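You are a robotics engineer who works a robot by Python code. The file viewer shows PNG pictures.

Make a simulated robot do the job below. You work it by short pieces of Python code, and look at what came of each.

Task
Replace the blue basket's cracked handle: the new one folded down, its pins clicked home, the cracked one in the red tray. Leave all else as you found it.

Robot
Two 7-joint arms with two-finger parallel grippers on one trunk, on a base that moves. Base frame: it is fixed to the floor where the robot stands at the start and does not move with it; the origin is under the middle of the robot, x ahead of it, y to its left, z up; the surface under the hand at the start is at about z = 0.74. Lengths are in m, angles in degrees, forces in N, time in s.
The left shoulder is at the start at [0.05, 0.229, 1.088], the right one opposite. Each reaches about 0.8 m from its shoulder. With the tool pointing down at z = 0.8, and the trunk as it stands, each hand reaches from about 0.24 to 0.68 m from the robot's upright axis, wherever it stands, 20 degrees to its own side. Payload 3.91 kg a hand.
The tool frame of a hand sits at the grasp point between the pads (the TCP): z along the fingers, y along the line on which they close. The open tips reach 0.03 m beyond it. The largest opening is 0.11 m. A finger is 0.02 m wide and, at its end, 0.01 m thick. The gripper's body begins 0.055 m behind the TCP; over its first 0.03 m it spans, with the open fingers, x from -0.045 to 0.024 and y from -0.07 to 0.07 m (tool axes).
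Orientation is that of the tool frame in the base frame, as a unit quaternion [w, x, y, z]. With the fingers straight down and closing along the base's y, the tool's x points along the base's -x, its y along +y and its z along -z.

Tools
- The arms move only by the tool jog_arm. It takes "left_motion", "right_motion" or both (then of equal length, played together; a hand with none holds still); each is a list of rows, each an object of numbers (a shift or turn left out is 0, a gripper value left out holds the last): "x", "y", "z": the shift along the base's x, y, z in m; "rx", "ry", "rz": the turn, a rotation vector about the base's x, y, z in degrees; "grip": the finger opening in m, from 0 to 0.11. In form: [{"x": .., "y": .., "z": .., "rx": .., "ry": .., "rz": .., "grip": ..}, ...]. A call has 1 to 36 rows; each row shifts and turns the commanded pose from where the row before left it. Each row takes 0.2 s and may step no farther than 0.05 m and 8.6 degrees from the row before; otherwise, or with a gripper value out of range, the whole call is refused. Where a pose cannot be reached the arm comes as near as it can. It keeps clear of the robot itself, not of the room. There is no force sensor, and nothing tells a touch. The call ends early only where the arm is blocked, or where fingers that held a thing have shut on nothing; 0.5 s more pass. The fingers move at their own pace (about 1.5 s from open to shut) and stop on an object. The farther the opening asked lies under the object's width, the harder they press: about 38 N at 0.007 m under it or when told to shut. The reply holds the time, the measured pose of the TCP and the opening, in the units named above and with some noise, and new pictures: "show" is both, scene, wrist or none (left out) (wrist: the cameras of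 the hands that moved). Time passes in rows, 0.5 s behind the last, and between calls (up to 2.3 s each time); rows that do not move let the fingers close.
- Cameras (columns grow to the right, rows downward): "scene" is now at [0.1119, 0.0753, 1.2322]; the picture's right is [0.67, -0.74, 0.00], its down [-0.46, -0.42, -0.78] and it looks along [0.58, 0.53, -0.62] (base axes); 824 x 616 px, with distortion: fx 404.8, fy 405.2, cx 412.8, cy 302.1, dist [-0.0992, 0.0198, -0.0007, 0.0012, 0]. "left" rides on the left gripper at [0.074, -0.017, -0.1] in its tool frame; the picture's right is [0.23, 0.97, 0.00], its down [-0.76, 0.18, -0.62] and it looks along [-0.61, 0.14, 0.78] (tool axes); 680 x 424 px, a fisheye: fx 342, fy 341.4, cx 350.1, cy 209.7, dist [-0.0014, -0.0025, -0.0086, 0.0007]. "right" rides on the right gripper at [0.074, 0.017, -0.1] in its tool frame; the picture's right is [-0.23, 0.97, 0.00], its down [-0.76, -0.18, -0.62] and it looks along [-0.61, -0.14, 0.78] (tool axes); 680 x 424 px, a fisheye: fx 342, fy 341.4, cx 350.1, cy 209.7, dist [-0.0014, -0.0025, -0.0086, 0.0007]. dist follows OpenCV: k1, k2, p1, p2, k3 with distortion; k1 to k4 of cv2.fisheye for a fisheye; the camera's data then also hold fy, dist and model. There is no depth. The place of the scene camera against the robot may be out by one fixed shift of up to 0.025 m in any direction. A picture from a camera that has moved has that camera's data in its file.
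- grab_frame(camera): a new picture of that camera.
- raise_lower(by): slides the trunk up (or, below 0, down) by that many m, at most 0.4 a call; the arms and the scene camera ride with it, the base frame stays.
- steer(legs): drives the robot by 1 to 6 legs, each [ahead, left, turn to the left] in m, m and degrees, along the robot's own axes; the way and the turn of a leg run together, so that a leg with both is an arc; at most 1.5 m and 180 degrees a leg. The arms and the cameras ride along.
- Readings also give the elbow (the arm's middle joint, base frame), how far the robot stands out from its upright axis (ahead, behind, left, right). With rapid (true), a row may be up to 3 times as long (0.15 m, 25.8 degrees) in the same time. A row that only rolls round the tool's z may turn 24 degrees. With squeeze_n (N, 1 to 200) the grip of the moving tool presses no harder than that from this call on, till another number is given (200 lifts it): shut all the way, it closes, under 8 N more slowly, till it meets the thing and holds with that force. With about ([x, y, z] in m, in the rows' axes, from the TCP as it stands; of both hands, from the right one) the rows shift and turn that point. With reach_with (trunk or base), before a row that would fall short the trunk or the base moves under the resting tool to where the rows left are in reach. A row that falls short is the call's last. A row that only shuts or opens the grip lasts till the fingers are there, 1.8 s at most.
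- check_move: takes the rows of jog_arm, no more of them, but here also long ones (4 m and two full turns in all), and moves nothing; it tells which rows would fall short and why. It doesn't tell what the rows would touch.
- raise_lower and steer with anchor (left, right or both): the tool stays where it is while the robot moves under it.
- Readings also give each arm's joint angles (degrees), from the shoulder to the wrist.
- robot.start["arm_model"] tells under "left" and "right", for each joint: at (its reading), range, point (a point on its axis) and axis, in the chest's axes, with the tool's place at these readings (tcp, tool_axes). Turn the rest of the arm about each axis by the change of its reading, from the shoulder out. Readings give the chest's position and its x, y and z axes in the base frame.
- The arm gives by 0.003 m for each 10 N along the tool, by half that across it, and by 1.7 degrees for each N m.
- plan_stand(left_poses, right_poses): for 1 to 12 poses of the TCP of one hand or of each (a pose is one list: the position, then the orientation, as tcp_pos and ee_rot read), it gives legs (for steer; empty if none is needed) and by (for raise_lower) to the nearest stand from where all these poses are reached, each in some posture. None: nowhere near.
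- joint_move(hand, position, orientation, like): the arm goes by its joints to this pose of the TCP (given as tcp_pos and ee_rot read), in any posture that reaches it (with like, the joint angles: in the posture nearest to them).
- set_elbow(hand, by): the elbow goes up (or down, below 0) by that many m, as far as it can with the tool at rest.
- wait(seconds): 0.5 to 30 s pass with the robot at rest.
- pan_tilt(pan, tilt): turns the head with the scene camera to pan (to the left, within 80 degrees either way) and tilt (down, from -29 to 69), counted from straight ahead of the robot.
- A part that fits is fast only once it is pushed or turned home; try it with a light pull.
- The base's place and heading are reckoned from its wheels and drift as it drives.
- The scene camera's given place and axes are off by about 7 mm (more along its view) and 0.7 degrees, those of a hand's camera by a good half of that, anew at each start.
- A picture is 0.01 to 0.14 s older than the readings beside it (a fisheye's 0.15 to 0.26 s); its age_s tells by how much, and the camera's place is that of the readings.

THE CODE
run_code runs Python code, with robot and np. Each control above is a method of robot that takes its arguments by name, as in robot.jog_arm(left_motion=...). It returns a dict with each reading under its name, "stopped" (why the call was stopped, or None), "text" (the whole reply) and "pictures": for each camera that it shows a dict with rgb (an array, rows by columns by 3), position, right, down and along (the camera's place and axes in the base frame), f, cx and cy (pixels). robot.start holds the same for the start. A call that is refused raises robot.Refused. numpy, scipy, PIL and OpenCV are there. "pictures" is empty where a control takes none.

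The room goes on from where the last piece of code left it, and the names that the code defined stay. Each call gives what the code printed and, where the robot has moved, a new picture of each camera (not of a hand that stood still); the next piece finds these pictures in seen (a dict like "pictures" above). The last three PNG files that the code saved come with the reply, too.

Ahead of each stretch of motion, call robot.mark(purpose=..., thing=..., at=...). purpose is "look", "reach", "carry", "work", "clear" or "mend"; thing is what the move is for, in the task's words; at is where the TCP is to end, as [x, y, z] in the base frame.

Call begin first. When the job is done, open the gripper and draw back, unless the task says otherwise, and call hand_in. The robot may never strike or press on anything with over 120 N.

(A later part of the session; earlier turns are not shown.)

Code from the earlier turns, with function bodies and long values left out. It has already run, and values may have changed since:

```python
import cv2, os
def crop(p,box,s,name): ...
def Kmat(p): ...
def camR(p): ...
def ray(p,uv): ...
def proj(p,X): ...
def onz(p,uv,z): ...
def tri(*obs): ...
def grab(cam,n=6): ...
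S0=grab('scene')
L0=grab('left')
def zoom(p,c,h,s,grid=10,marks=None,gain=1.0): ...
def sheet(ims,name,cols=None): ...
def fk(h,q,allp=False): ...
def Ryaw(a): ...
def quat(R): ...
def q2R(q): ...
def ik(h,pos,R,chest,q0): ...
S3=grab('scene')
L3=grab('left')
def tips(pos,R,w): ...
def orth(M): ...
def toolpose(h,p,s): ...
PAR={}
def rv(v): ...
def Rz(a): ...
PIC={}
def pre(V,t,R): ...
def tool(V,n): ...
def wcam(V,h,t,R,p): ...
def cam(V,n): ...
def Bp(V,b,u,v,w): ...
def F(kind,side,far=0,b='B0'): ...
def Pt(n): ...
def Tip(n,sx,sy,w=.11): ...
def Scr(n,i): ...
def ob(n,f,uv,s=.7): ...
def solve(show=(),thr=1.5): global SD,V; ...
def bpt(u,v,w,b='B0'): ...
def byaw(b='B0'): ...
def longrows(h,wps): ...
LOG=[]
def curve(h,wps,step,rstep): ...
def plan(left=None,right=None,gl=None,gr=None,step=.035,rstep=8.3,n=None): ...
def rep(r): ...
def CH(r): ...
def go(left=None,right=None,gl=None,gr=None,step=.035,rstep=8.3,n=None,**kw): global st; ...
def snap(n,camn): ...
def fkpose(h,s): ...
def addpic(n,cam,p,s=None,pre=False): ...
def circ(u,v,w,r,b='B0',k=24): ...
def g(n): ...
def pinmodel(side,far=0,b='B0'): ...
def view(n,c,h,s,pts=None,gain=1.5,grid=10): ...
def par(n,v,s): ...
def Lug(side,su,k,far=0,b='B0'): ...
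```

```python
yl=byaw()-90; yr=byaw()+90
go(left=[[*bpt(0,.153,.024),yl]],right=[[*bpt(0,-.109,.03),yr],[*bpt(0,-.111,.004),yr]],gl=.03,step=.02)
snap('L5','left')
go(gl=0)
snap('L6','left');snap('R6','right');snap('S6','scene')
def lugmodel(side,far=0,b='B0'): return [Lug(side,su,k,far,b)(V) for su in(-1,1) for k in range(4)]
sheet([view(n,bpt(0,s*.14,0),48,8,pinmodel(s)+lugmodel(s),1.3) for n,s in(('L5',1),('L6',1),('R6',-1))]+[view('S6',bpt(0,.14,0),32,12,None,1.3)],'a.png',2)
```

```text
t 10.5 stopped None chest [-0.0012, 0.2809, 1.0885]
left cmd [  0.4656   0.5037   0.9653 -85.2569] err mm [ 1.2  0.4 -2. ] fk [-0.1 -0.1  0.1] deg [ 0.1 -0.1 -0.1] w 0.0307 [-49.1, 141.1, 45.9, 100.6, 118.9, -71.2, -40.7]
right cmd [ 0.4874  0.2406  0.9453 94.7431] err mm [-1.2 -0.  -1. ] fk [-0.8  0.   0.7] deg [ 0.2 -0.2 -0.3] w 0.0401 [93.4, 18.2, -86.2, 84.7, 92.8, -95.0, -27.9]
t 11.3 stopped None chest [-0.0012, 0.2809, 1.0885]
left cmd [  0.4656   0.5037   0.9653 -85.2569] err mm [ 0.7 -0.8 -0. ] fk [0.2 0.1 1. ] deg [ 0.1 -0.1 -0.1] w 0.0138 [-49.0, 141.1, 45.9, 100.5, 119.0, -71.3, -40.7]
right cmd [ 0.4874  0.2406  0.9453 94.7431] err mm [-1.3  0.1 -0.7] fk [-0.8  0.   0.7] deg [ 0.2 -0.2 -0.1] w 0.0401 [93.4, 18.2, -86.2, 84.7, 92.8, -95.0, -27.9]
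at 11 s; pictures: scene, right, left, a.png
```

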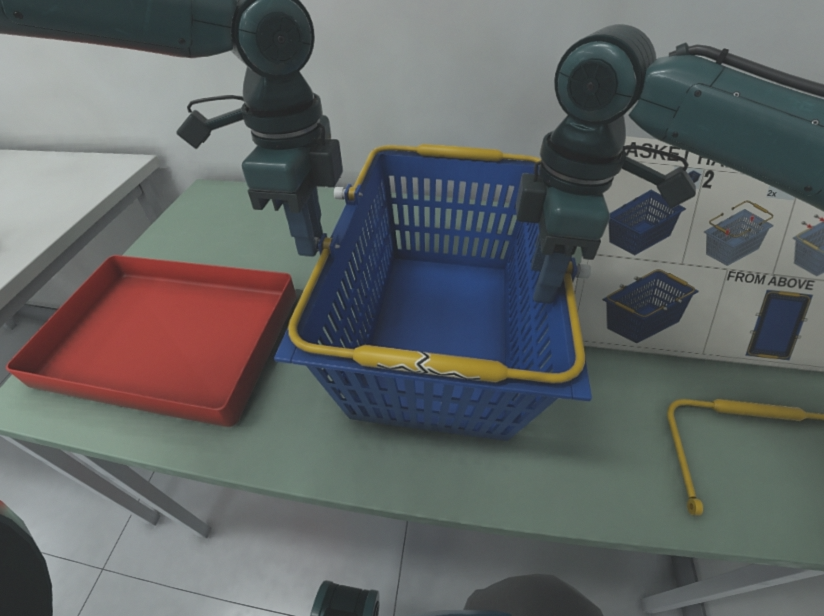

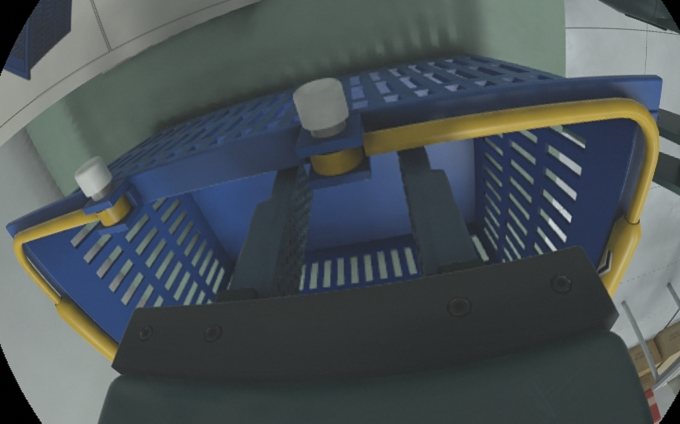

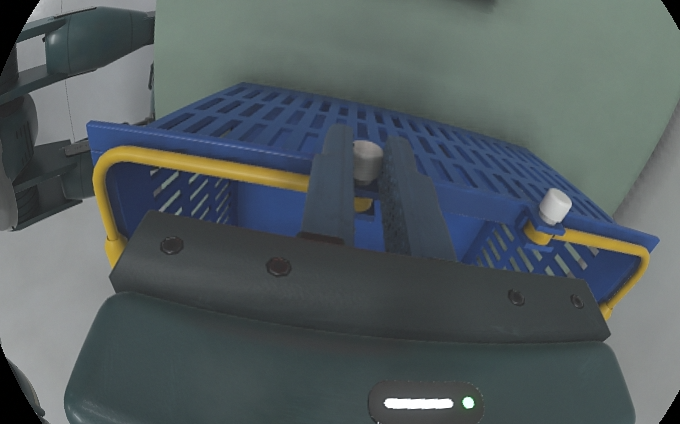

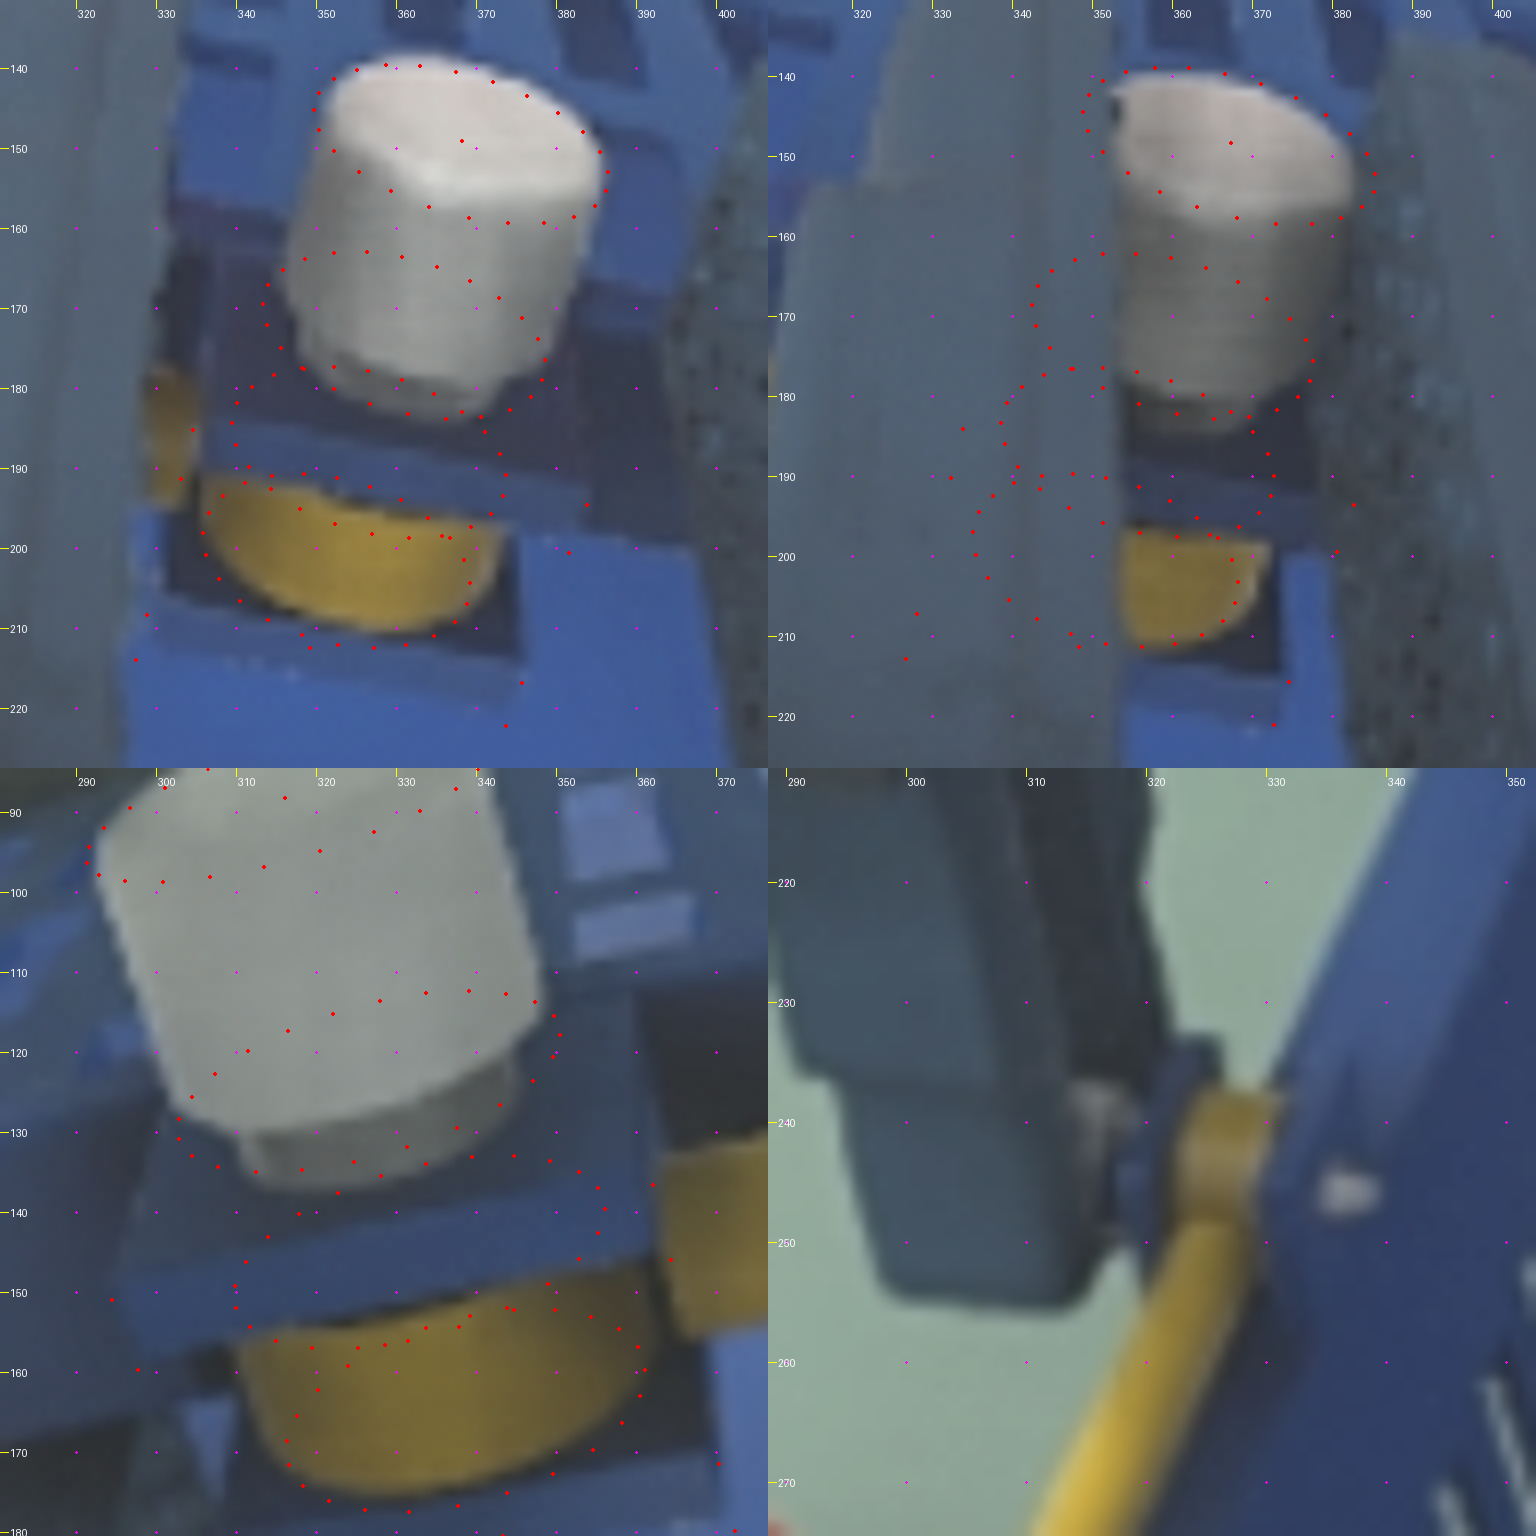

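```python
def track(a,b,pts,win=21,guess=None):
    A=cv2.cvtColor(a['rgb'],cv2.COLOR_RGB2GRAY).astype(np.float32);B=cv2.cvtColor(b['rgb'],cv2.COLOR_RGB2GRAY).astype(np.float32)
    A=a['rgb'].astype(np.float32);B=b['rgb'].astype(np.float32); out=[]
    for i,p in enumerate(pts):
        p=np.array(p,float); q=p if guess is None else np.array(guess[i],float)
        T=cv2.getRectSubPix(A,(win,win),tuple(map(float,p))); S=cv2.getRectSubPix(B,(win+24,win+24),tuple(map(float,q)))
        T=cv2.resize(T,None,fx=8,fy=8,interpolation=cv2.INTER_CUBIC);S=cv2.resize(S,None,fx=8,fy=8,interpolation=cv2.INTER_CUBIC)
        M=cv2.matchTemplate(S,T,cv2.TM_CCOEFF_NORMED);_,mx,_,loc=cv2.minMaxLoc(M)
        out.append([*(q-p+np.array(loc)/8-12),mx])
    return np.array(out)
print(track(L5,L6,[(555,205),(88,123),(243,84),(658,240),(155,45),(490,12)]))
print(track(S4,S6,[(275,358),(590,398),(422,362),(340,193),(350,418),(695,506),(230,424)]))
print(track(S3,S4,[(275,358),(590,398),(422,362),(340,193),(350,418),(695,506),(230,424)]))
print([ (s['trunk travel left (down, up)'],s['chest position']) for c,s in LOG], S4['position'],S6['position'])
```

```text
[[-0.5     0.625   0.9959]
 [-1.75    1.5     0.9956]
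 [-0.625   0.375   0.9888]
 [ 0.125   0.125   0.997 ]
 [-0.625   0.25    0.9957]
 [ 0.25    0.      0.9979]]
[[ 0.      0.625   0.9952]
 [ 0.5     0.      0.9965]
 [ 0.25    0.25    0.9946]
 [-0.375   0.125   0.9316]
 [ 0.      0.375   0.997 ]
 [ 0.125   0.      0.9975]
 [ 0.      0.      0.9984]]
[[ 0.25   -0.125   0.9946]
 [ 0.125   0.      0.9951]
 [ 0.125   0.      0.997 ]
 [ 0.125   0.      0.9884]
 [ 0.     -0.125   0.9921]
 [ 0.      0.      0.9984]
 [-0.125  -0.25    0.9934]]
[([-0.308, 0.195], [-0.0014, 0.281, 1.0888]), ([-0.308, 0.195], [-0.0012, 0.2809, 1.0885]), ([-0.308, 0.195], [-0.0012, 0.2809, 1.0885])] [0.1298 0.3056 1.2185] [0.1299 0.3054 1.2182]
at 11 s; pictures: none, as the robot has not moved
```

```python
robot.mark(purpose='work',thing="cracked handle's left pin (pull out)",at=bpt(0,.183,.024).tolist())
go(left=[[*bpt(0,.167,.024),yl]],step=.002)
snap('L7','left');snap('R7','right');snap('S7','scene')
print(track(S6,S7,[(275,358),(590,398),(422,362),(350,418)]))
print(track(R6,R7,[(320,105),(93,177),(660,78)]))
sheet([zoom(L6,(365,185),60,7,gain=1.5),zoom(L7,(365,185),60,7,gain=1.5),view('S6',bpt(0,.14,0),35,12,None,1.3),view('S7',bpt(0,.14,0),35,12,None,1.3)],'a.png',2)
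```

```text
t 13.6 stopped None chest [-0.0013, 0.2812, 1.0885]
left cmd [  0.4644   0.5177   0.9653 -85.2569] err mm [-0.3 -0.8 -0. ] fk [-0.5 -1.7  0.4] deg [-0.3 -0.  -0.1] w 0.0138 [-48.5, 139.2, 45.2, 100.9, 118.5, -71.7, -42.2]
right cmd [ 0.4874  0.2406  0.9453 94.7431] err mm [-0.9  3.4  0.7] fk [-1.2  2.4  1. ] deg [ 0.6 -0.1 -0.1] w 0.0401 [93.3, 18.1, -86.0, 84.7, 92.9, -94.7, -27.8]
[[-4.875  -0.5     0.9413]
 [-5.625   0.5     0.9962]
 [-5.75   -0.25    0.9937]
 [-3.75   -0.25    0.9945]]
[[ 1.375  -6.375   0.6312]
 [ 4.5     1.875   0.9941]
 [ 0.25    5.      0.9979]]
at 14 s; pictures: scene, left, a.png
```

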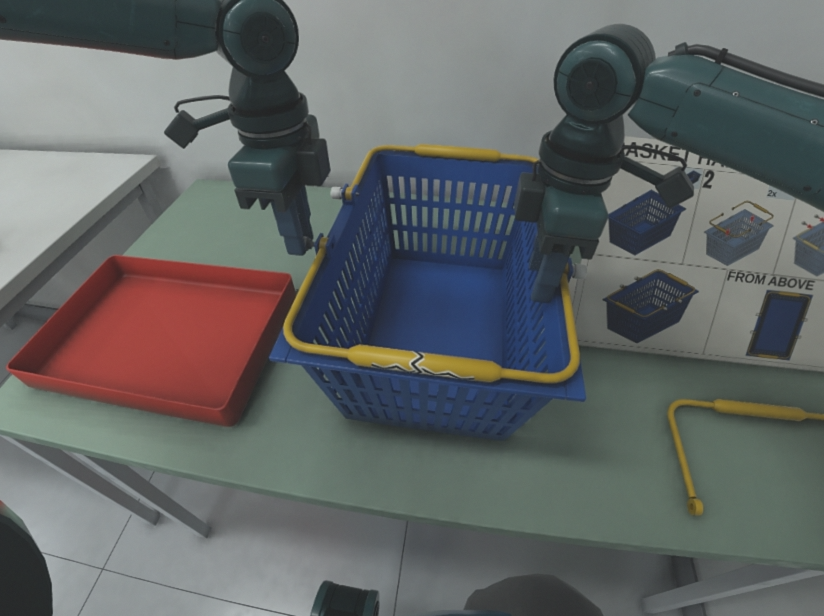

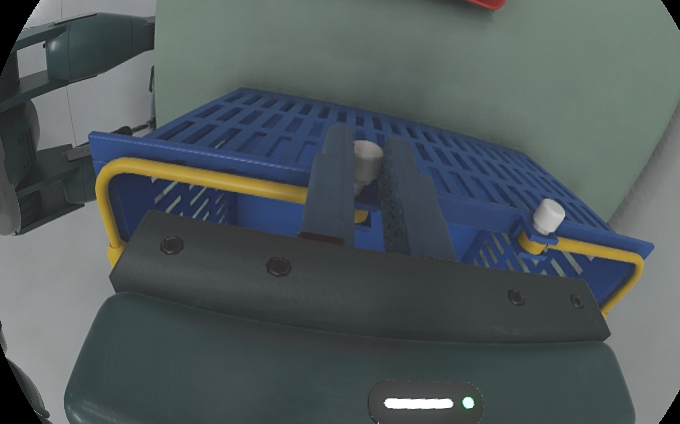

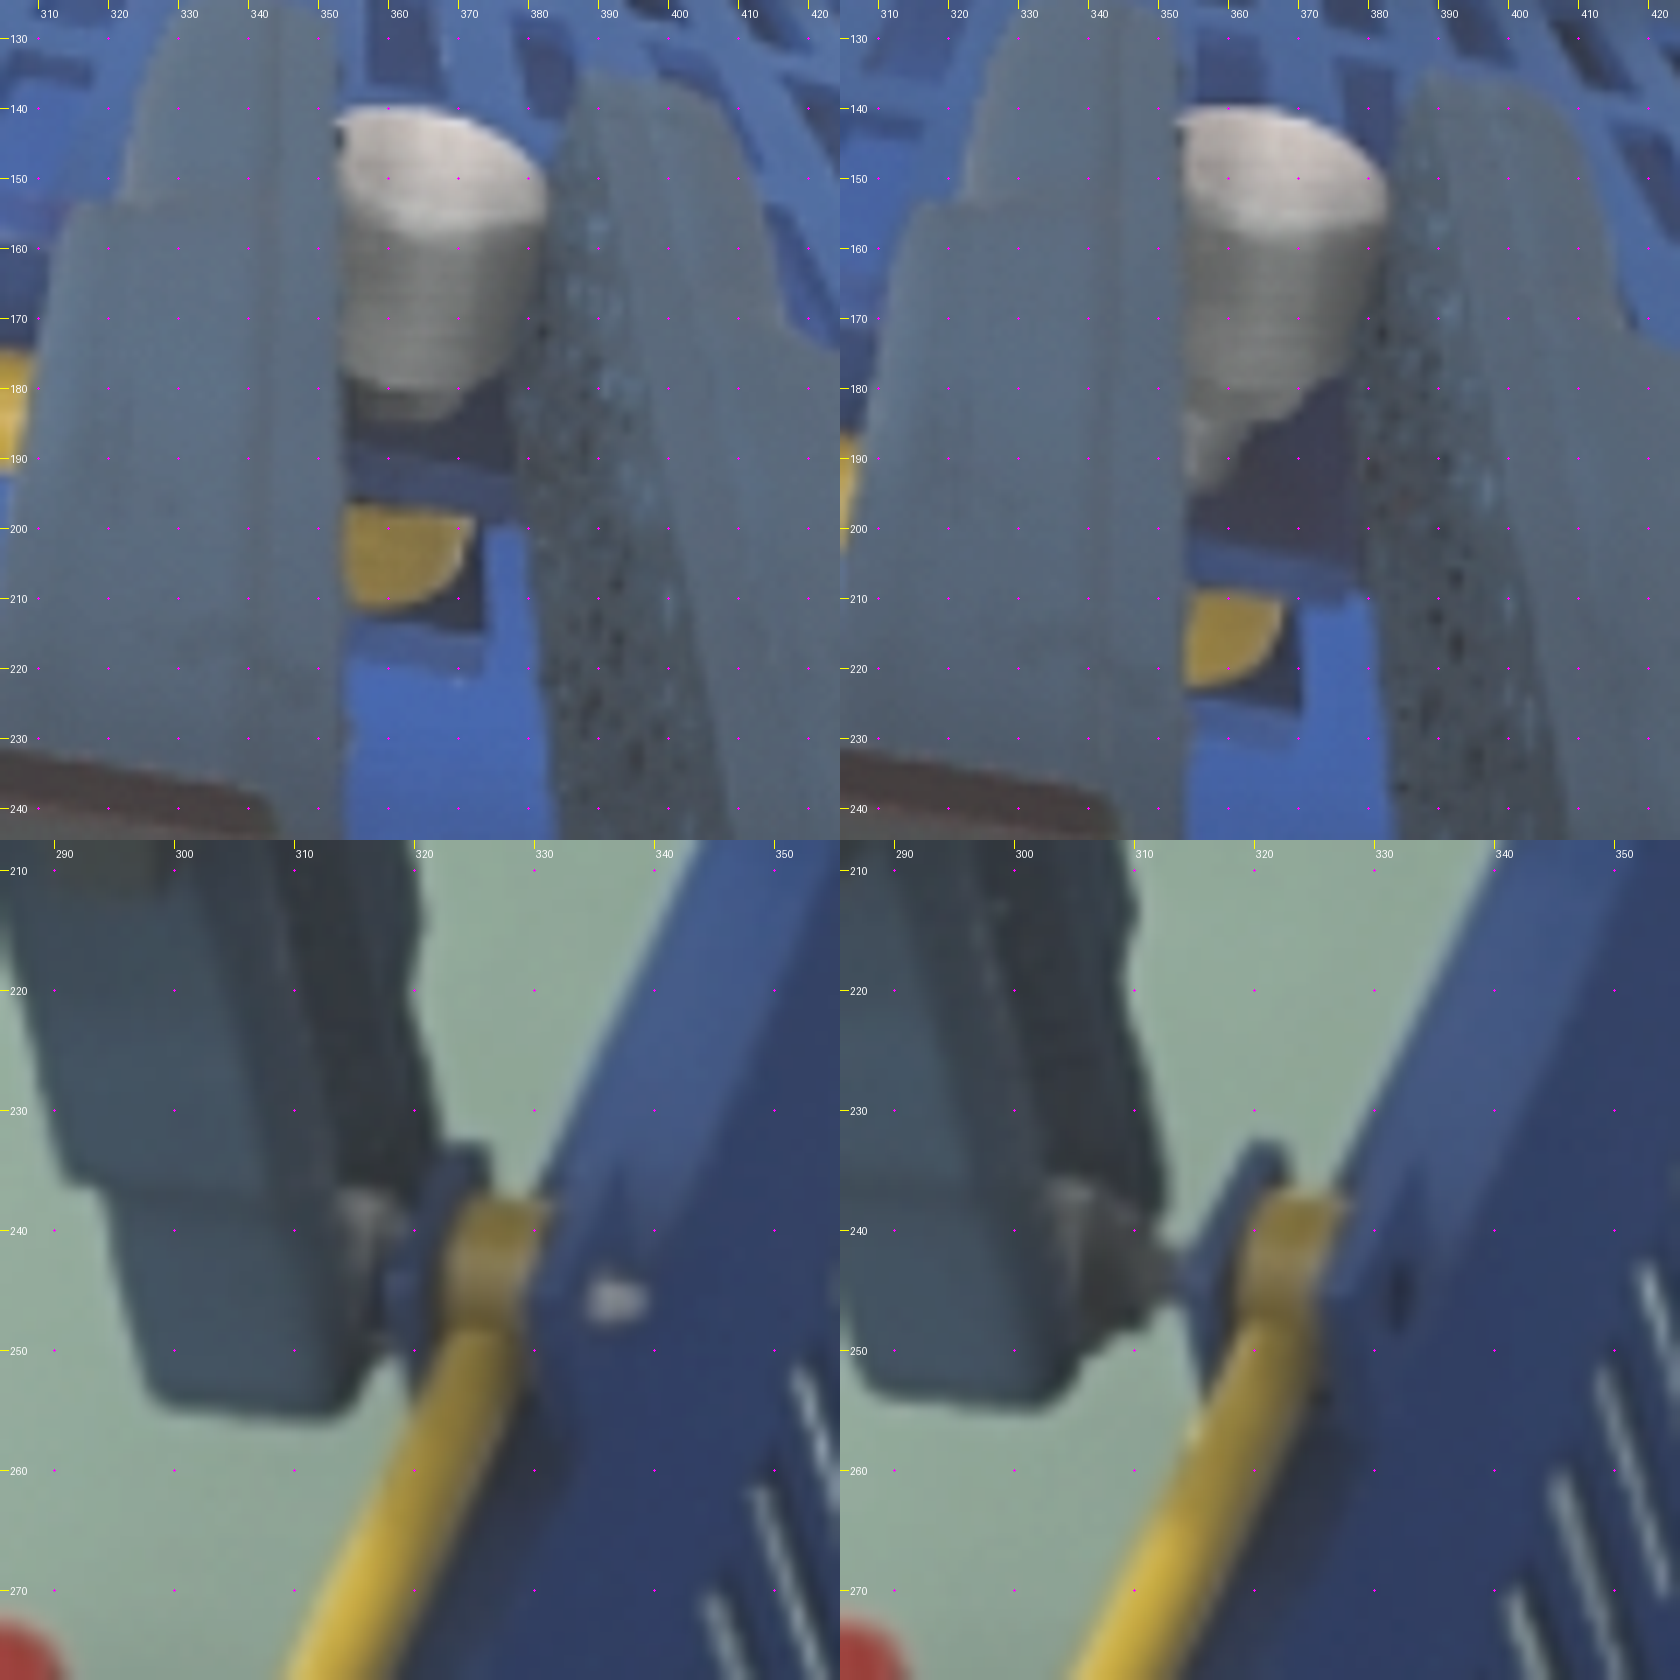

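```python
go(left=[[*bpt(0,.175,.024),yl]],step=.003)
snap('L8','left')
go(left=[[*bpt(0,.190,.024),yl]],step=.004)
snap('L9','left');snap('R9','right');snap('S9','scene')
print(track(S6,S9,[(275,358),(590,398),(422,362),(350,418)]))
sheet([zoom(L8,(355,200),60,7,gain=1.8),zoom(L9,(355,200),60,7,gain=1.8),view('S9',bpt(0,.155,0),35,12,None,1.3),zoom(R9,(330,130),60,7,gain=1.8)],'a.png',2)
```

```text
t 14.7 stopped None chest [-0.0013, 0.2811, 1.0885]
left cmd [  0.4638   0.5256   0.9653 -85.2569] err mm [ 0.5  0.3 -0.4] fk [-0.3 -0.3  0.8] deg [ 0.  -0.2  0. ] w 0.0138 [-48.0, 138.0, 44.6, 101.0, 118.0, -72.1, -43.0]
right cmd [ 0.4874  0.2406  0.9453 94.7431] err mm [-0.1  0.8 -0.8] fk [-0.6  0.6  1.3] deg [ 0.2 -0.1 -0.1] w 0.0401 [93.4, 18.2, -86.1, 84.7, 92.8, -94.9, -27.9]
t 16.0 stopped None chest [-0.0013, 0.2811, 1.0885]
left cmd [  0.4625   0.5406   0.9653 -85.2569] err mm [-0.4 -1.  -1. ] fk [-0.4 -0.5  0.1] deg [ 0.  -0.2  0. ] w 0.0138 [-47.4, 136.0, 43.7, 101.1, 117.3, -72.7, -44.6]
right cmd [ 0.4874  0.2406  0.9453 94.7431] err mm [-0.   0.6 -0.8] fk [-0.2  0.4  1.3] deg [ 0.2  0.  -0.1] w 0.0401 [93.4, 18.2, -86.1, 84.6, 92.8, -94.9, -28.0]
[[-2.5     0.25    0.9846]
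 [-2.75    0.25    0.9965]
 [-2.75    0.      0.9981]
 [-2.      0.125   0.9935]]
at 16 s; pictures: scene, left, a.png
```

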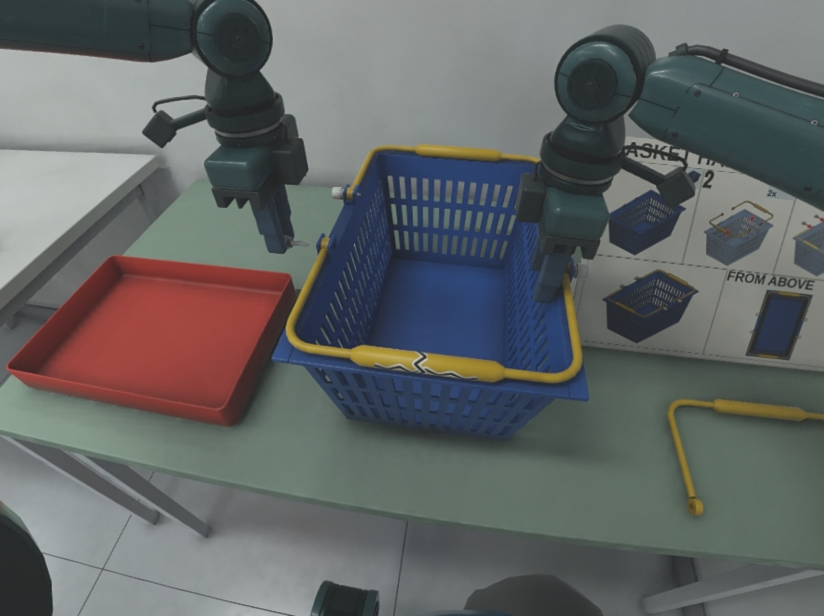

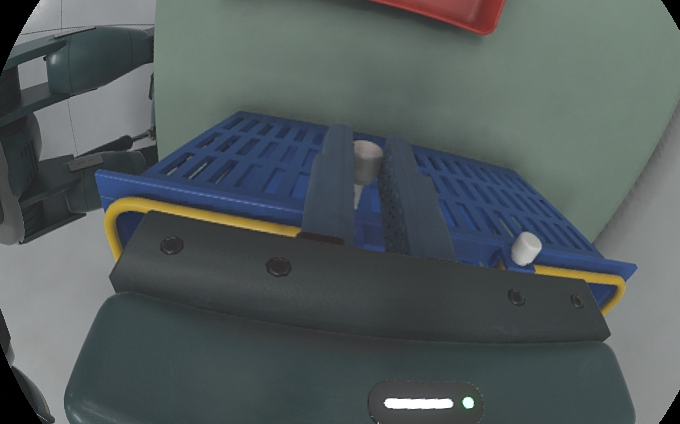

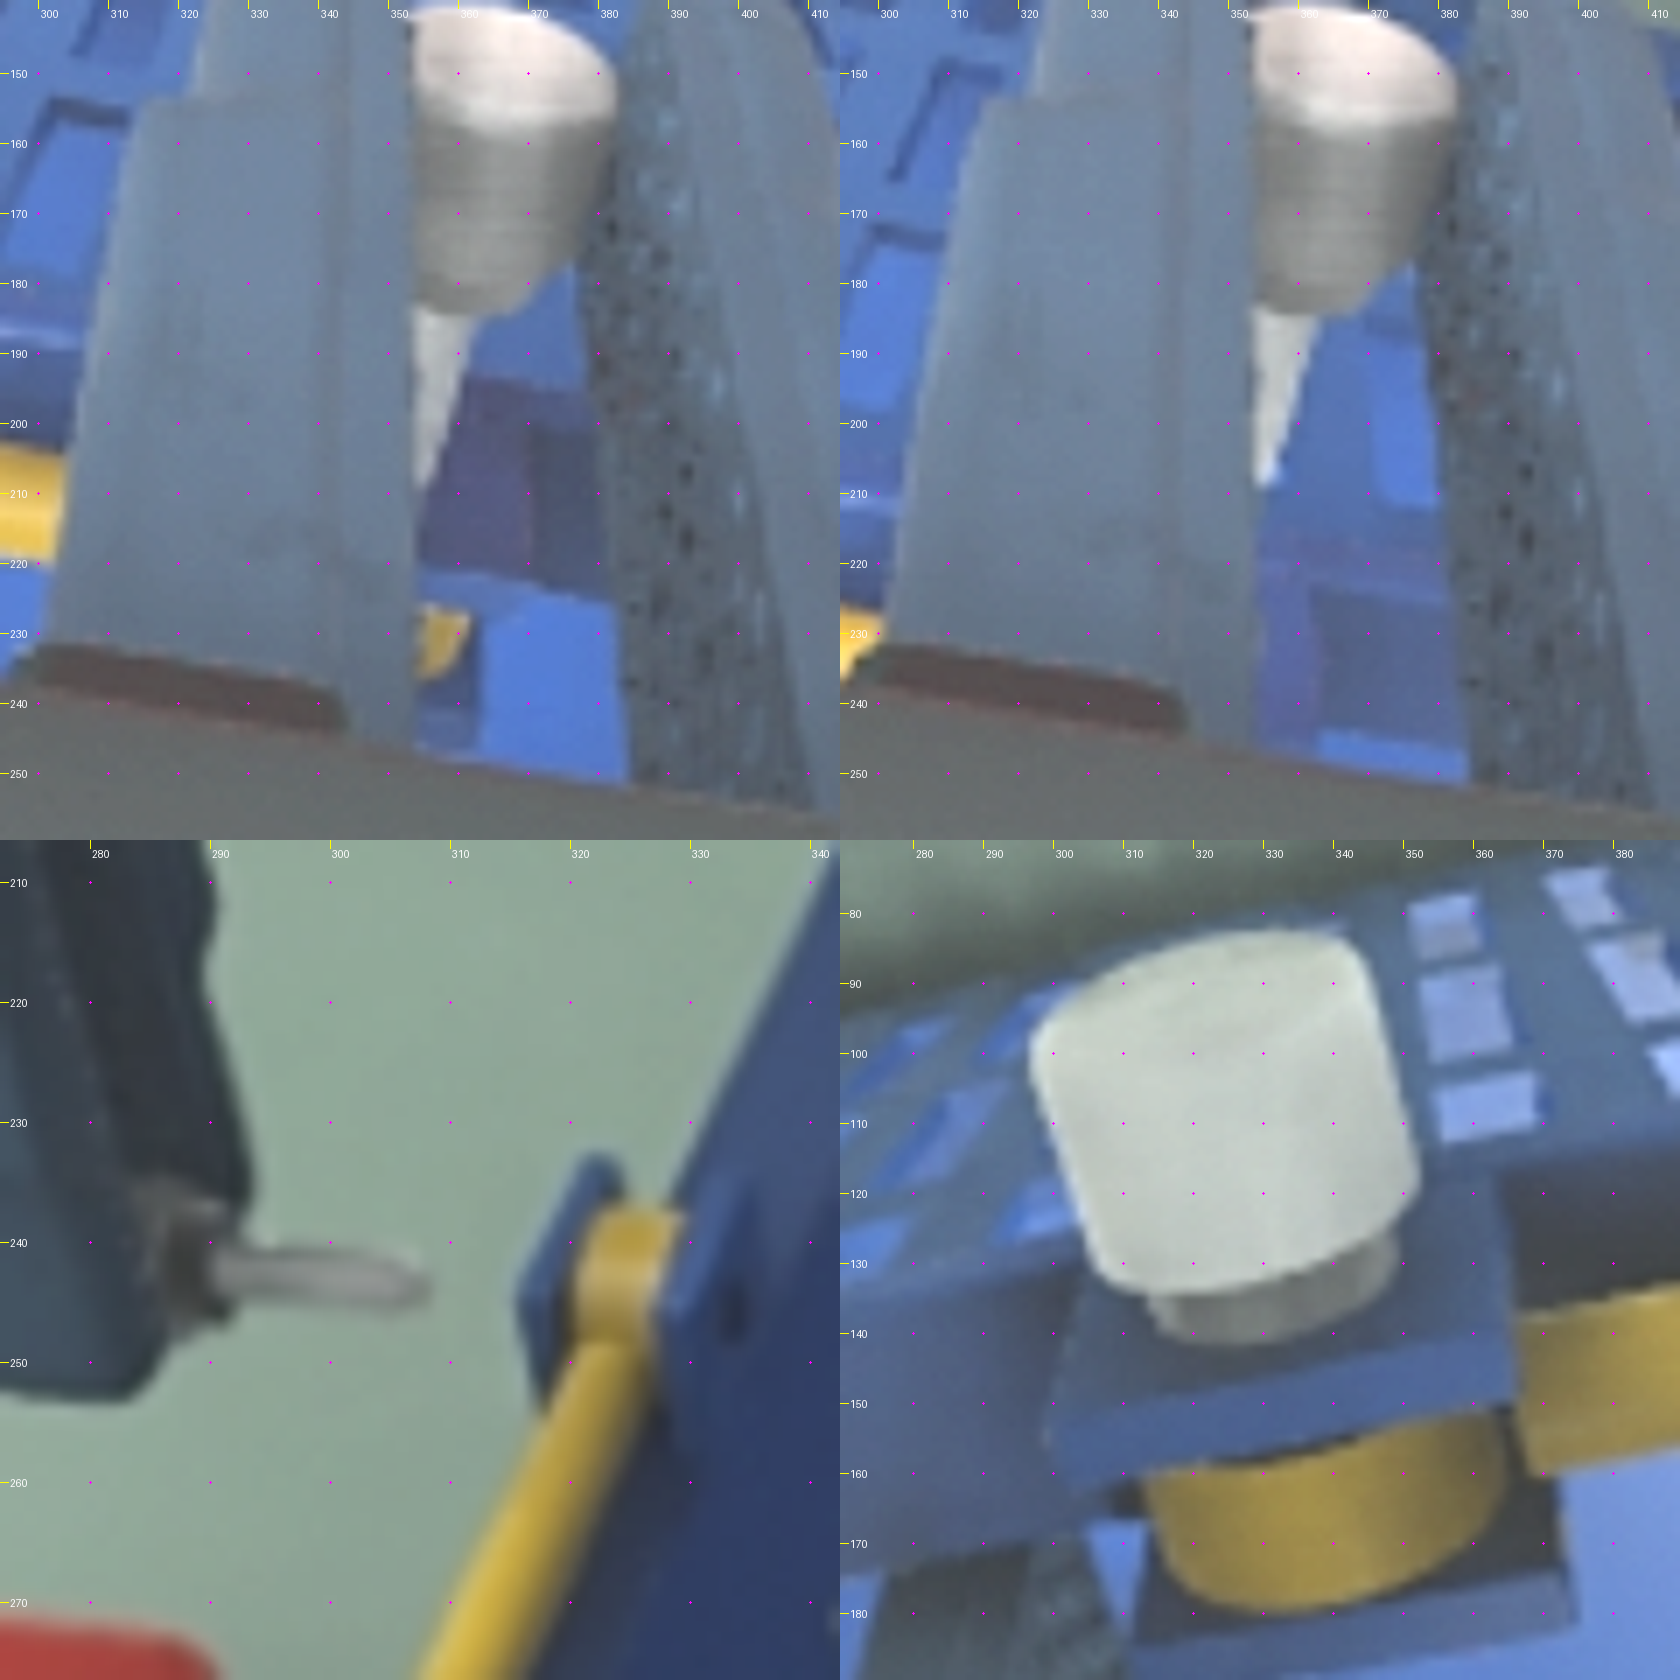

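```python
sheet([zoom(L3,c,24,8,gain=1.3) for c in [(315,62),(545,108),(303,205)]]+[zoom(L9,(485,24),24,8,gain=1.3)]+[zoom(S3,c,24,8,gain=1.3) for c in [(225,412),(24,370),(287,283),(115,265)]]+[zoom(L0,c,24,8,gain=1.3) for c in [(512,112),(645,160),(465,237),(595,247)]]+[zoom(S0,c,24,8,gain=1.3) for c in [(263,333),(172,266),(255,226)]],'a.png',4)
```

```text
at 16 s; pictures: a.png
```

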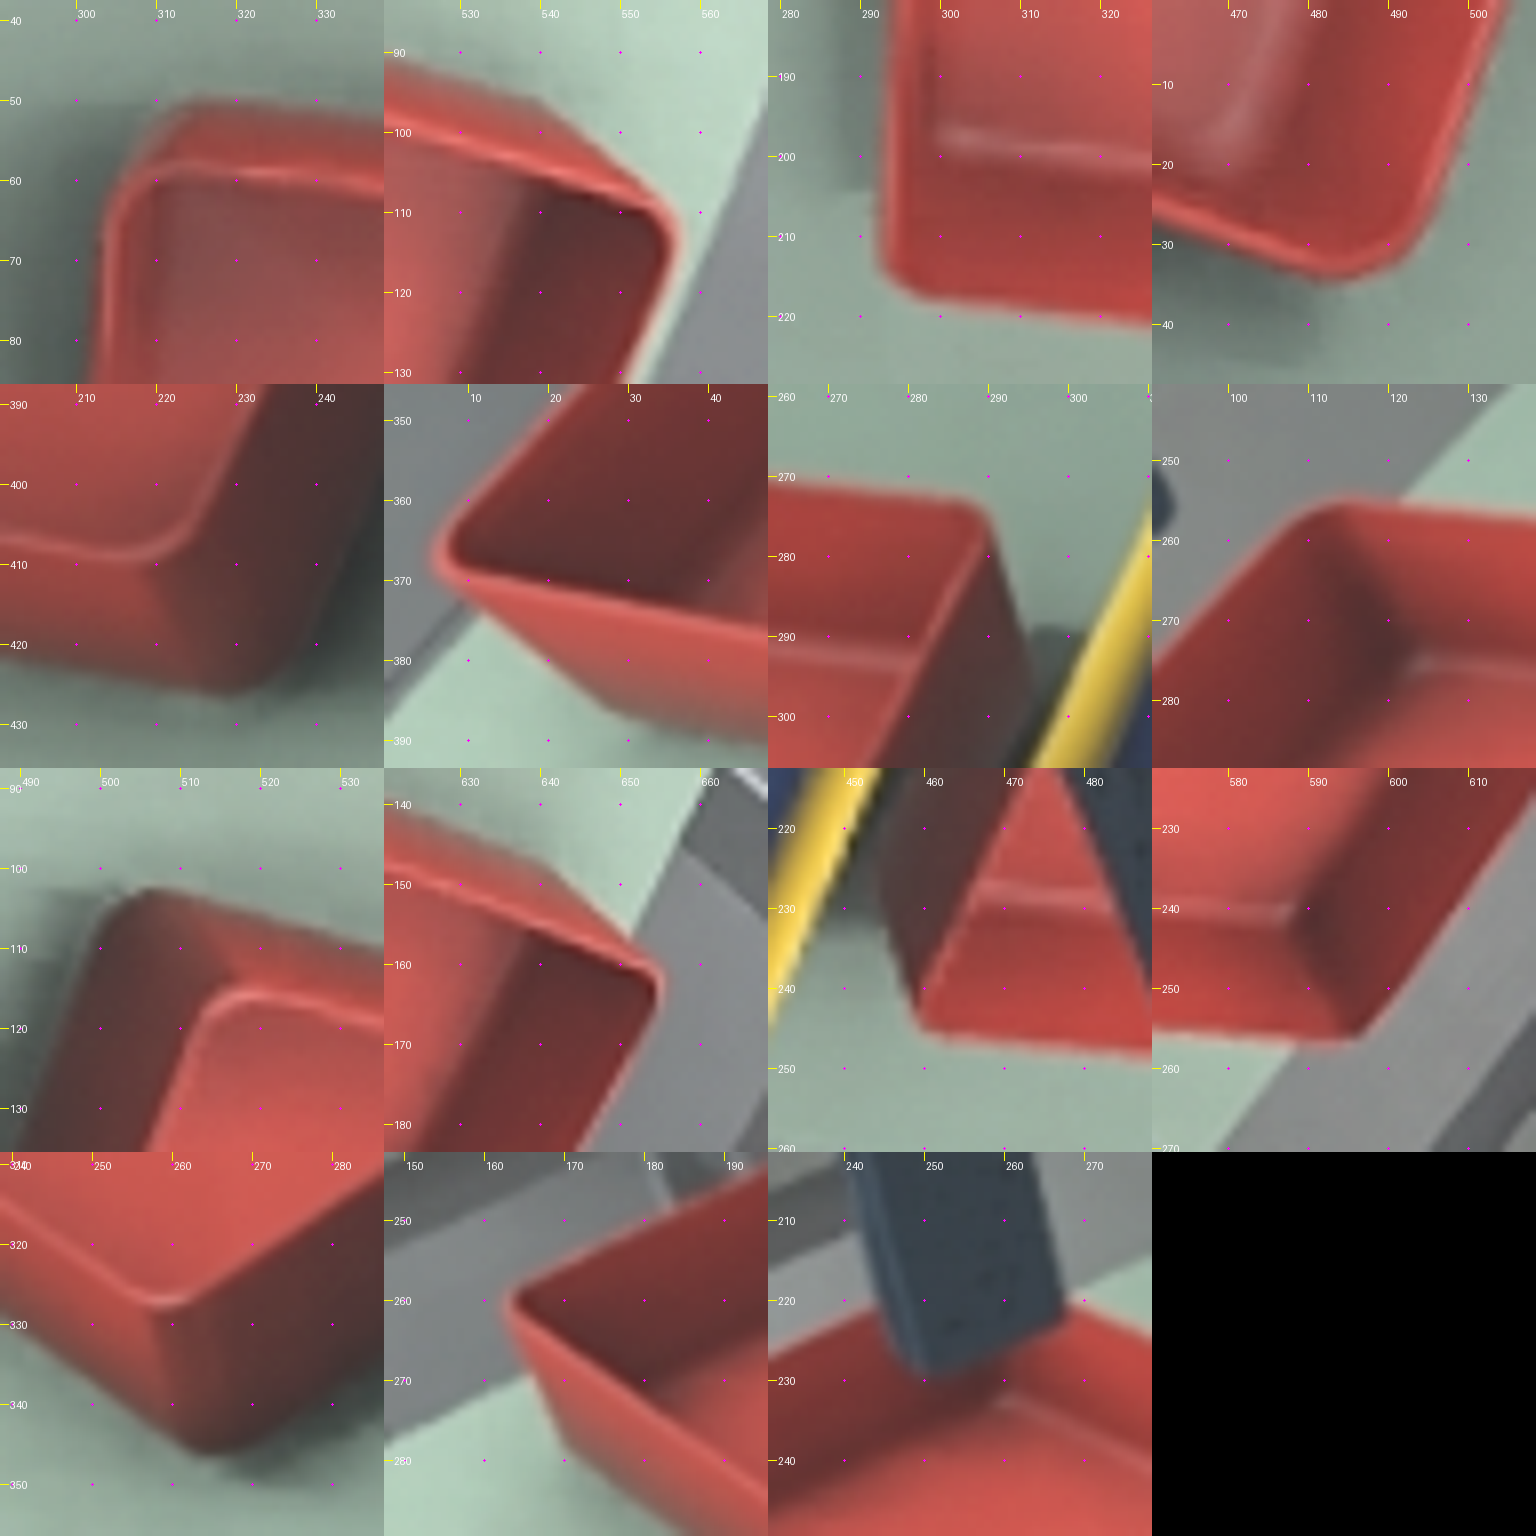

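```python
def T(**k): return tri(*[(cam(V,n),uv) for n,uv in k.items()])
print('NR',T(L3=(307.3,60),S3=(221.5,407.7),L0=(515,117),S0=(259,327)))
print('NL',T(L3=(555.5,110),S3=(7,368),L0=(654.5,161),S0=(163,260)))
print('FR',T(L3=(294.5,215.5),S3=(288.7,274.5),L0=(460,245),L9=(490,31.5)))
print('FL',T(S3=(111,255.5),L0=(595,256.5)))
print('floor FL',T(S3=(124,276),L0=(586.5,240),S0=(260,233)))
print('floor FR',T(L3=(300,196.5),L9=(468,17)))
print('bottom NR',T(L3=(311,51.5),S3=(233,425),L0=(503,104),S0=(265,346.5)))
sheet([view(n,F('rim',s,f)(V),16,10,[F('rim',s,f)(V)]) for n,s in(('L9',1),('R9',-1),('L5',1),('R6',-1)) for f in(0,1)]+[view(n,bpt(g('D'),s*.145,0),32,5,pinmodel(s,1)+lugmodel(s,1)) for n,s in(('L9',1),('R9',-1),('L5',1),('R6',-1))],'a.png',4)
sheet([view(n,bpt(g('D'),s*.143,0),40,10,None) for n,s in(('L9',1),('R9',-1),('L5',1),('R6',-1))],'b.png',2)
```

```text
NR (array([0.3146, 0.5864, 0.7908]), [array([-0.4,  0.2]), array([-0.1,  0.3]), array([ 1.1, -0. ]), array([0.7, 0.2])])
NL (array([0.284 , 0.919 , 0.7926]), [array([-0.6,  0.1]), array([0.1, 0.6]), array([0.7, 1.2]), array([-0.1,  0.7])])
FR (array([0.5532, 0.6073, 0.7902]), [array([0.6, 0.6]), array([0.3, 0.8]), array([0.6, 0.1]), array([-0.3,  1.8])])
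FL (array([0.5435, 0.9741, 0.7699]), [array([0.7, 1. ]), array([0.4, 0.7])])
floor FL (array([0.5153, 0.9278, 0.754 ]), [array([0.9, 0.7]), array([0.7, 0.7]), array([0. , 0.1])])
floor FR (array([0.5428, 0.6107, 0.7534]), [array([1. , 0.3]), array([-0.8,  1.5])])
bottom NR (array([0.3138, 0.586 , 0.7466]), [array([-0.2,  0.1]), array([0.3, 0.4]), array([1. , 0.1]), array([ 0.6, -0. ])])
at 16 s; pictures: a.png, b.png
```

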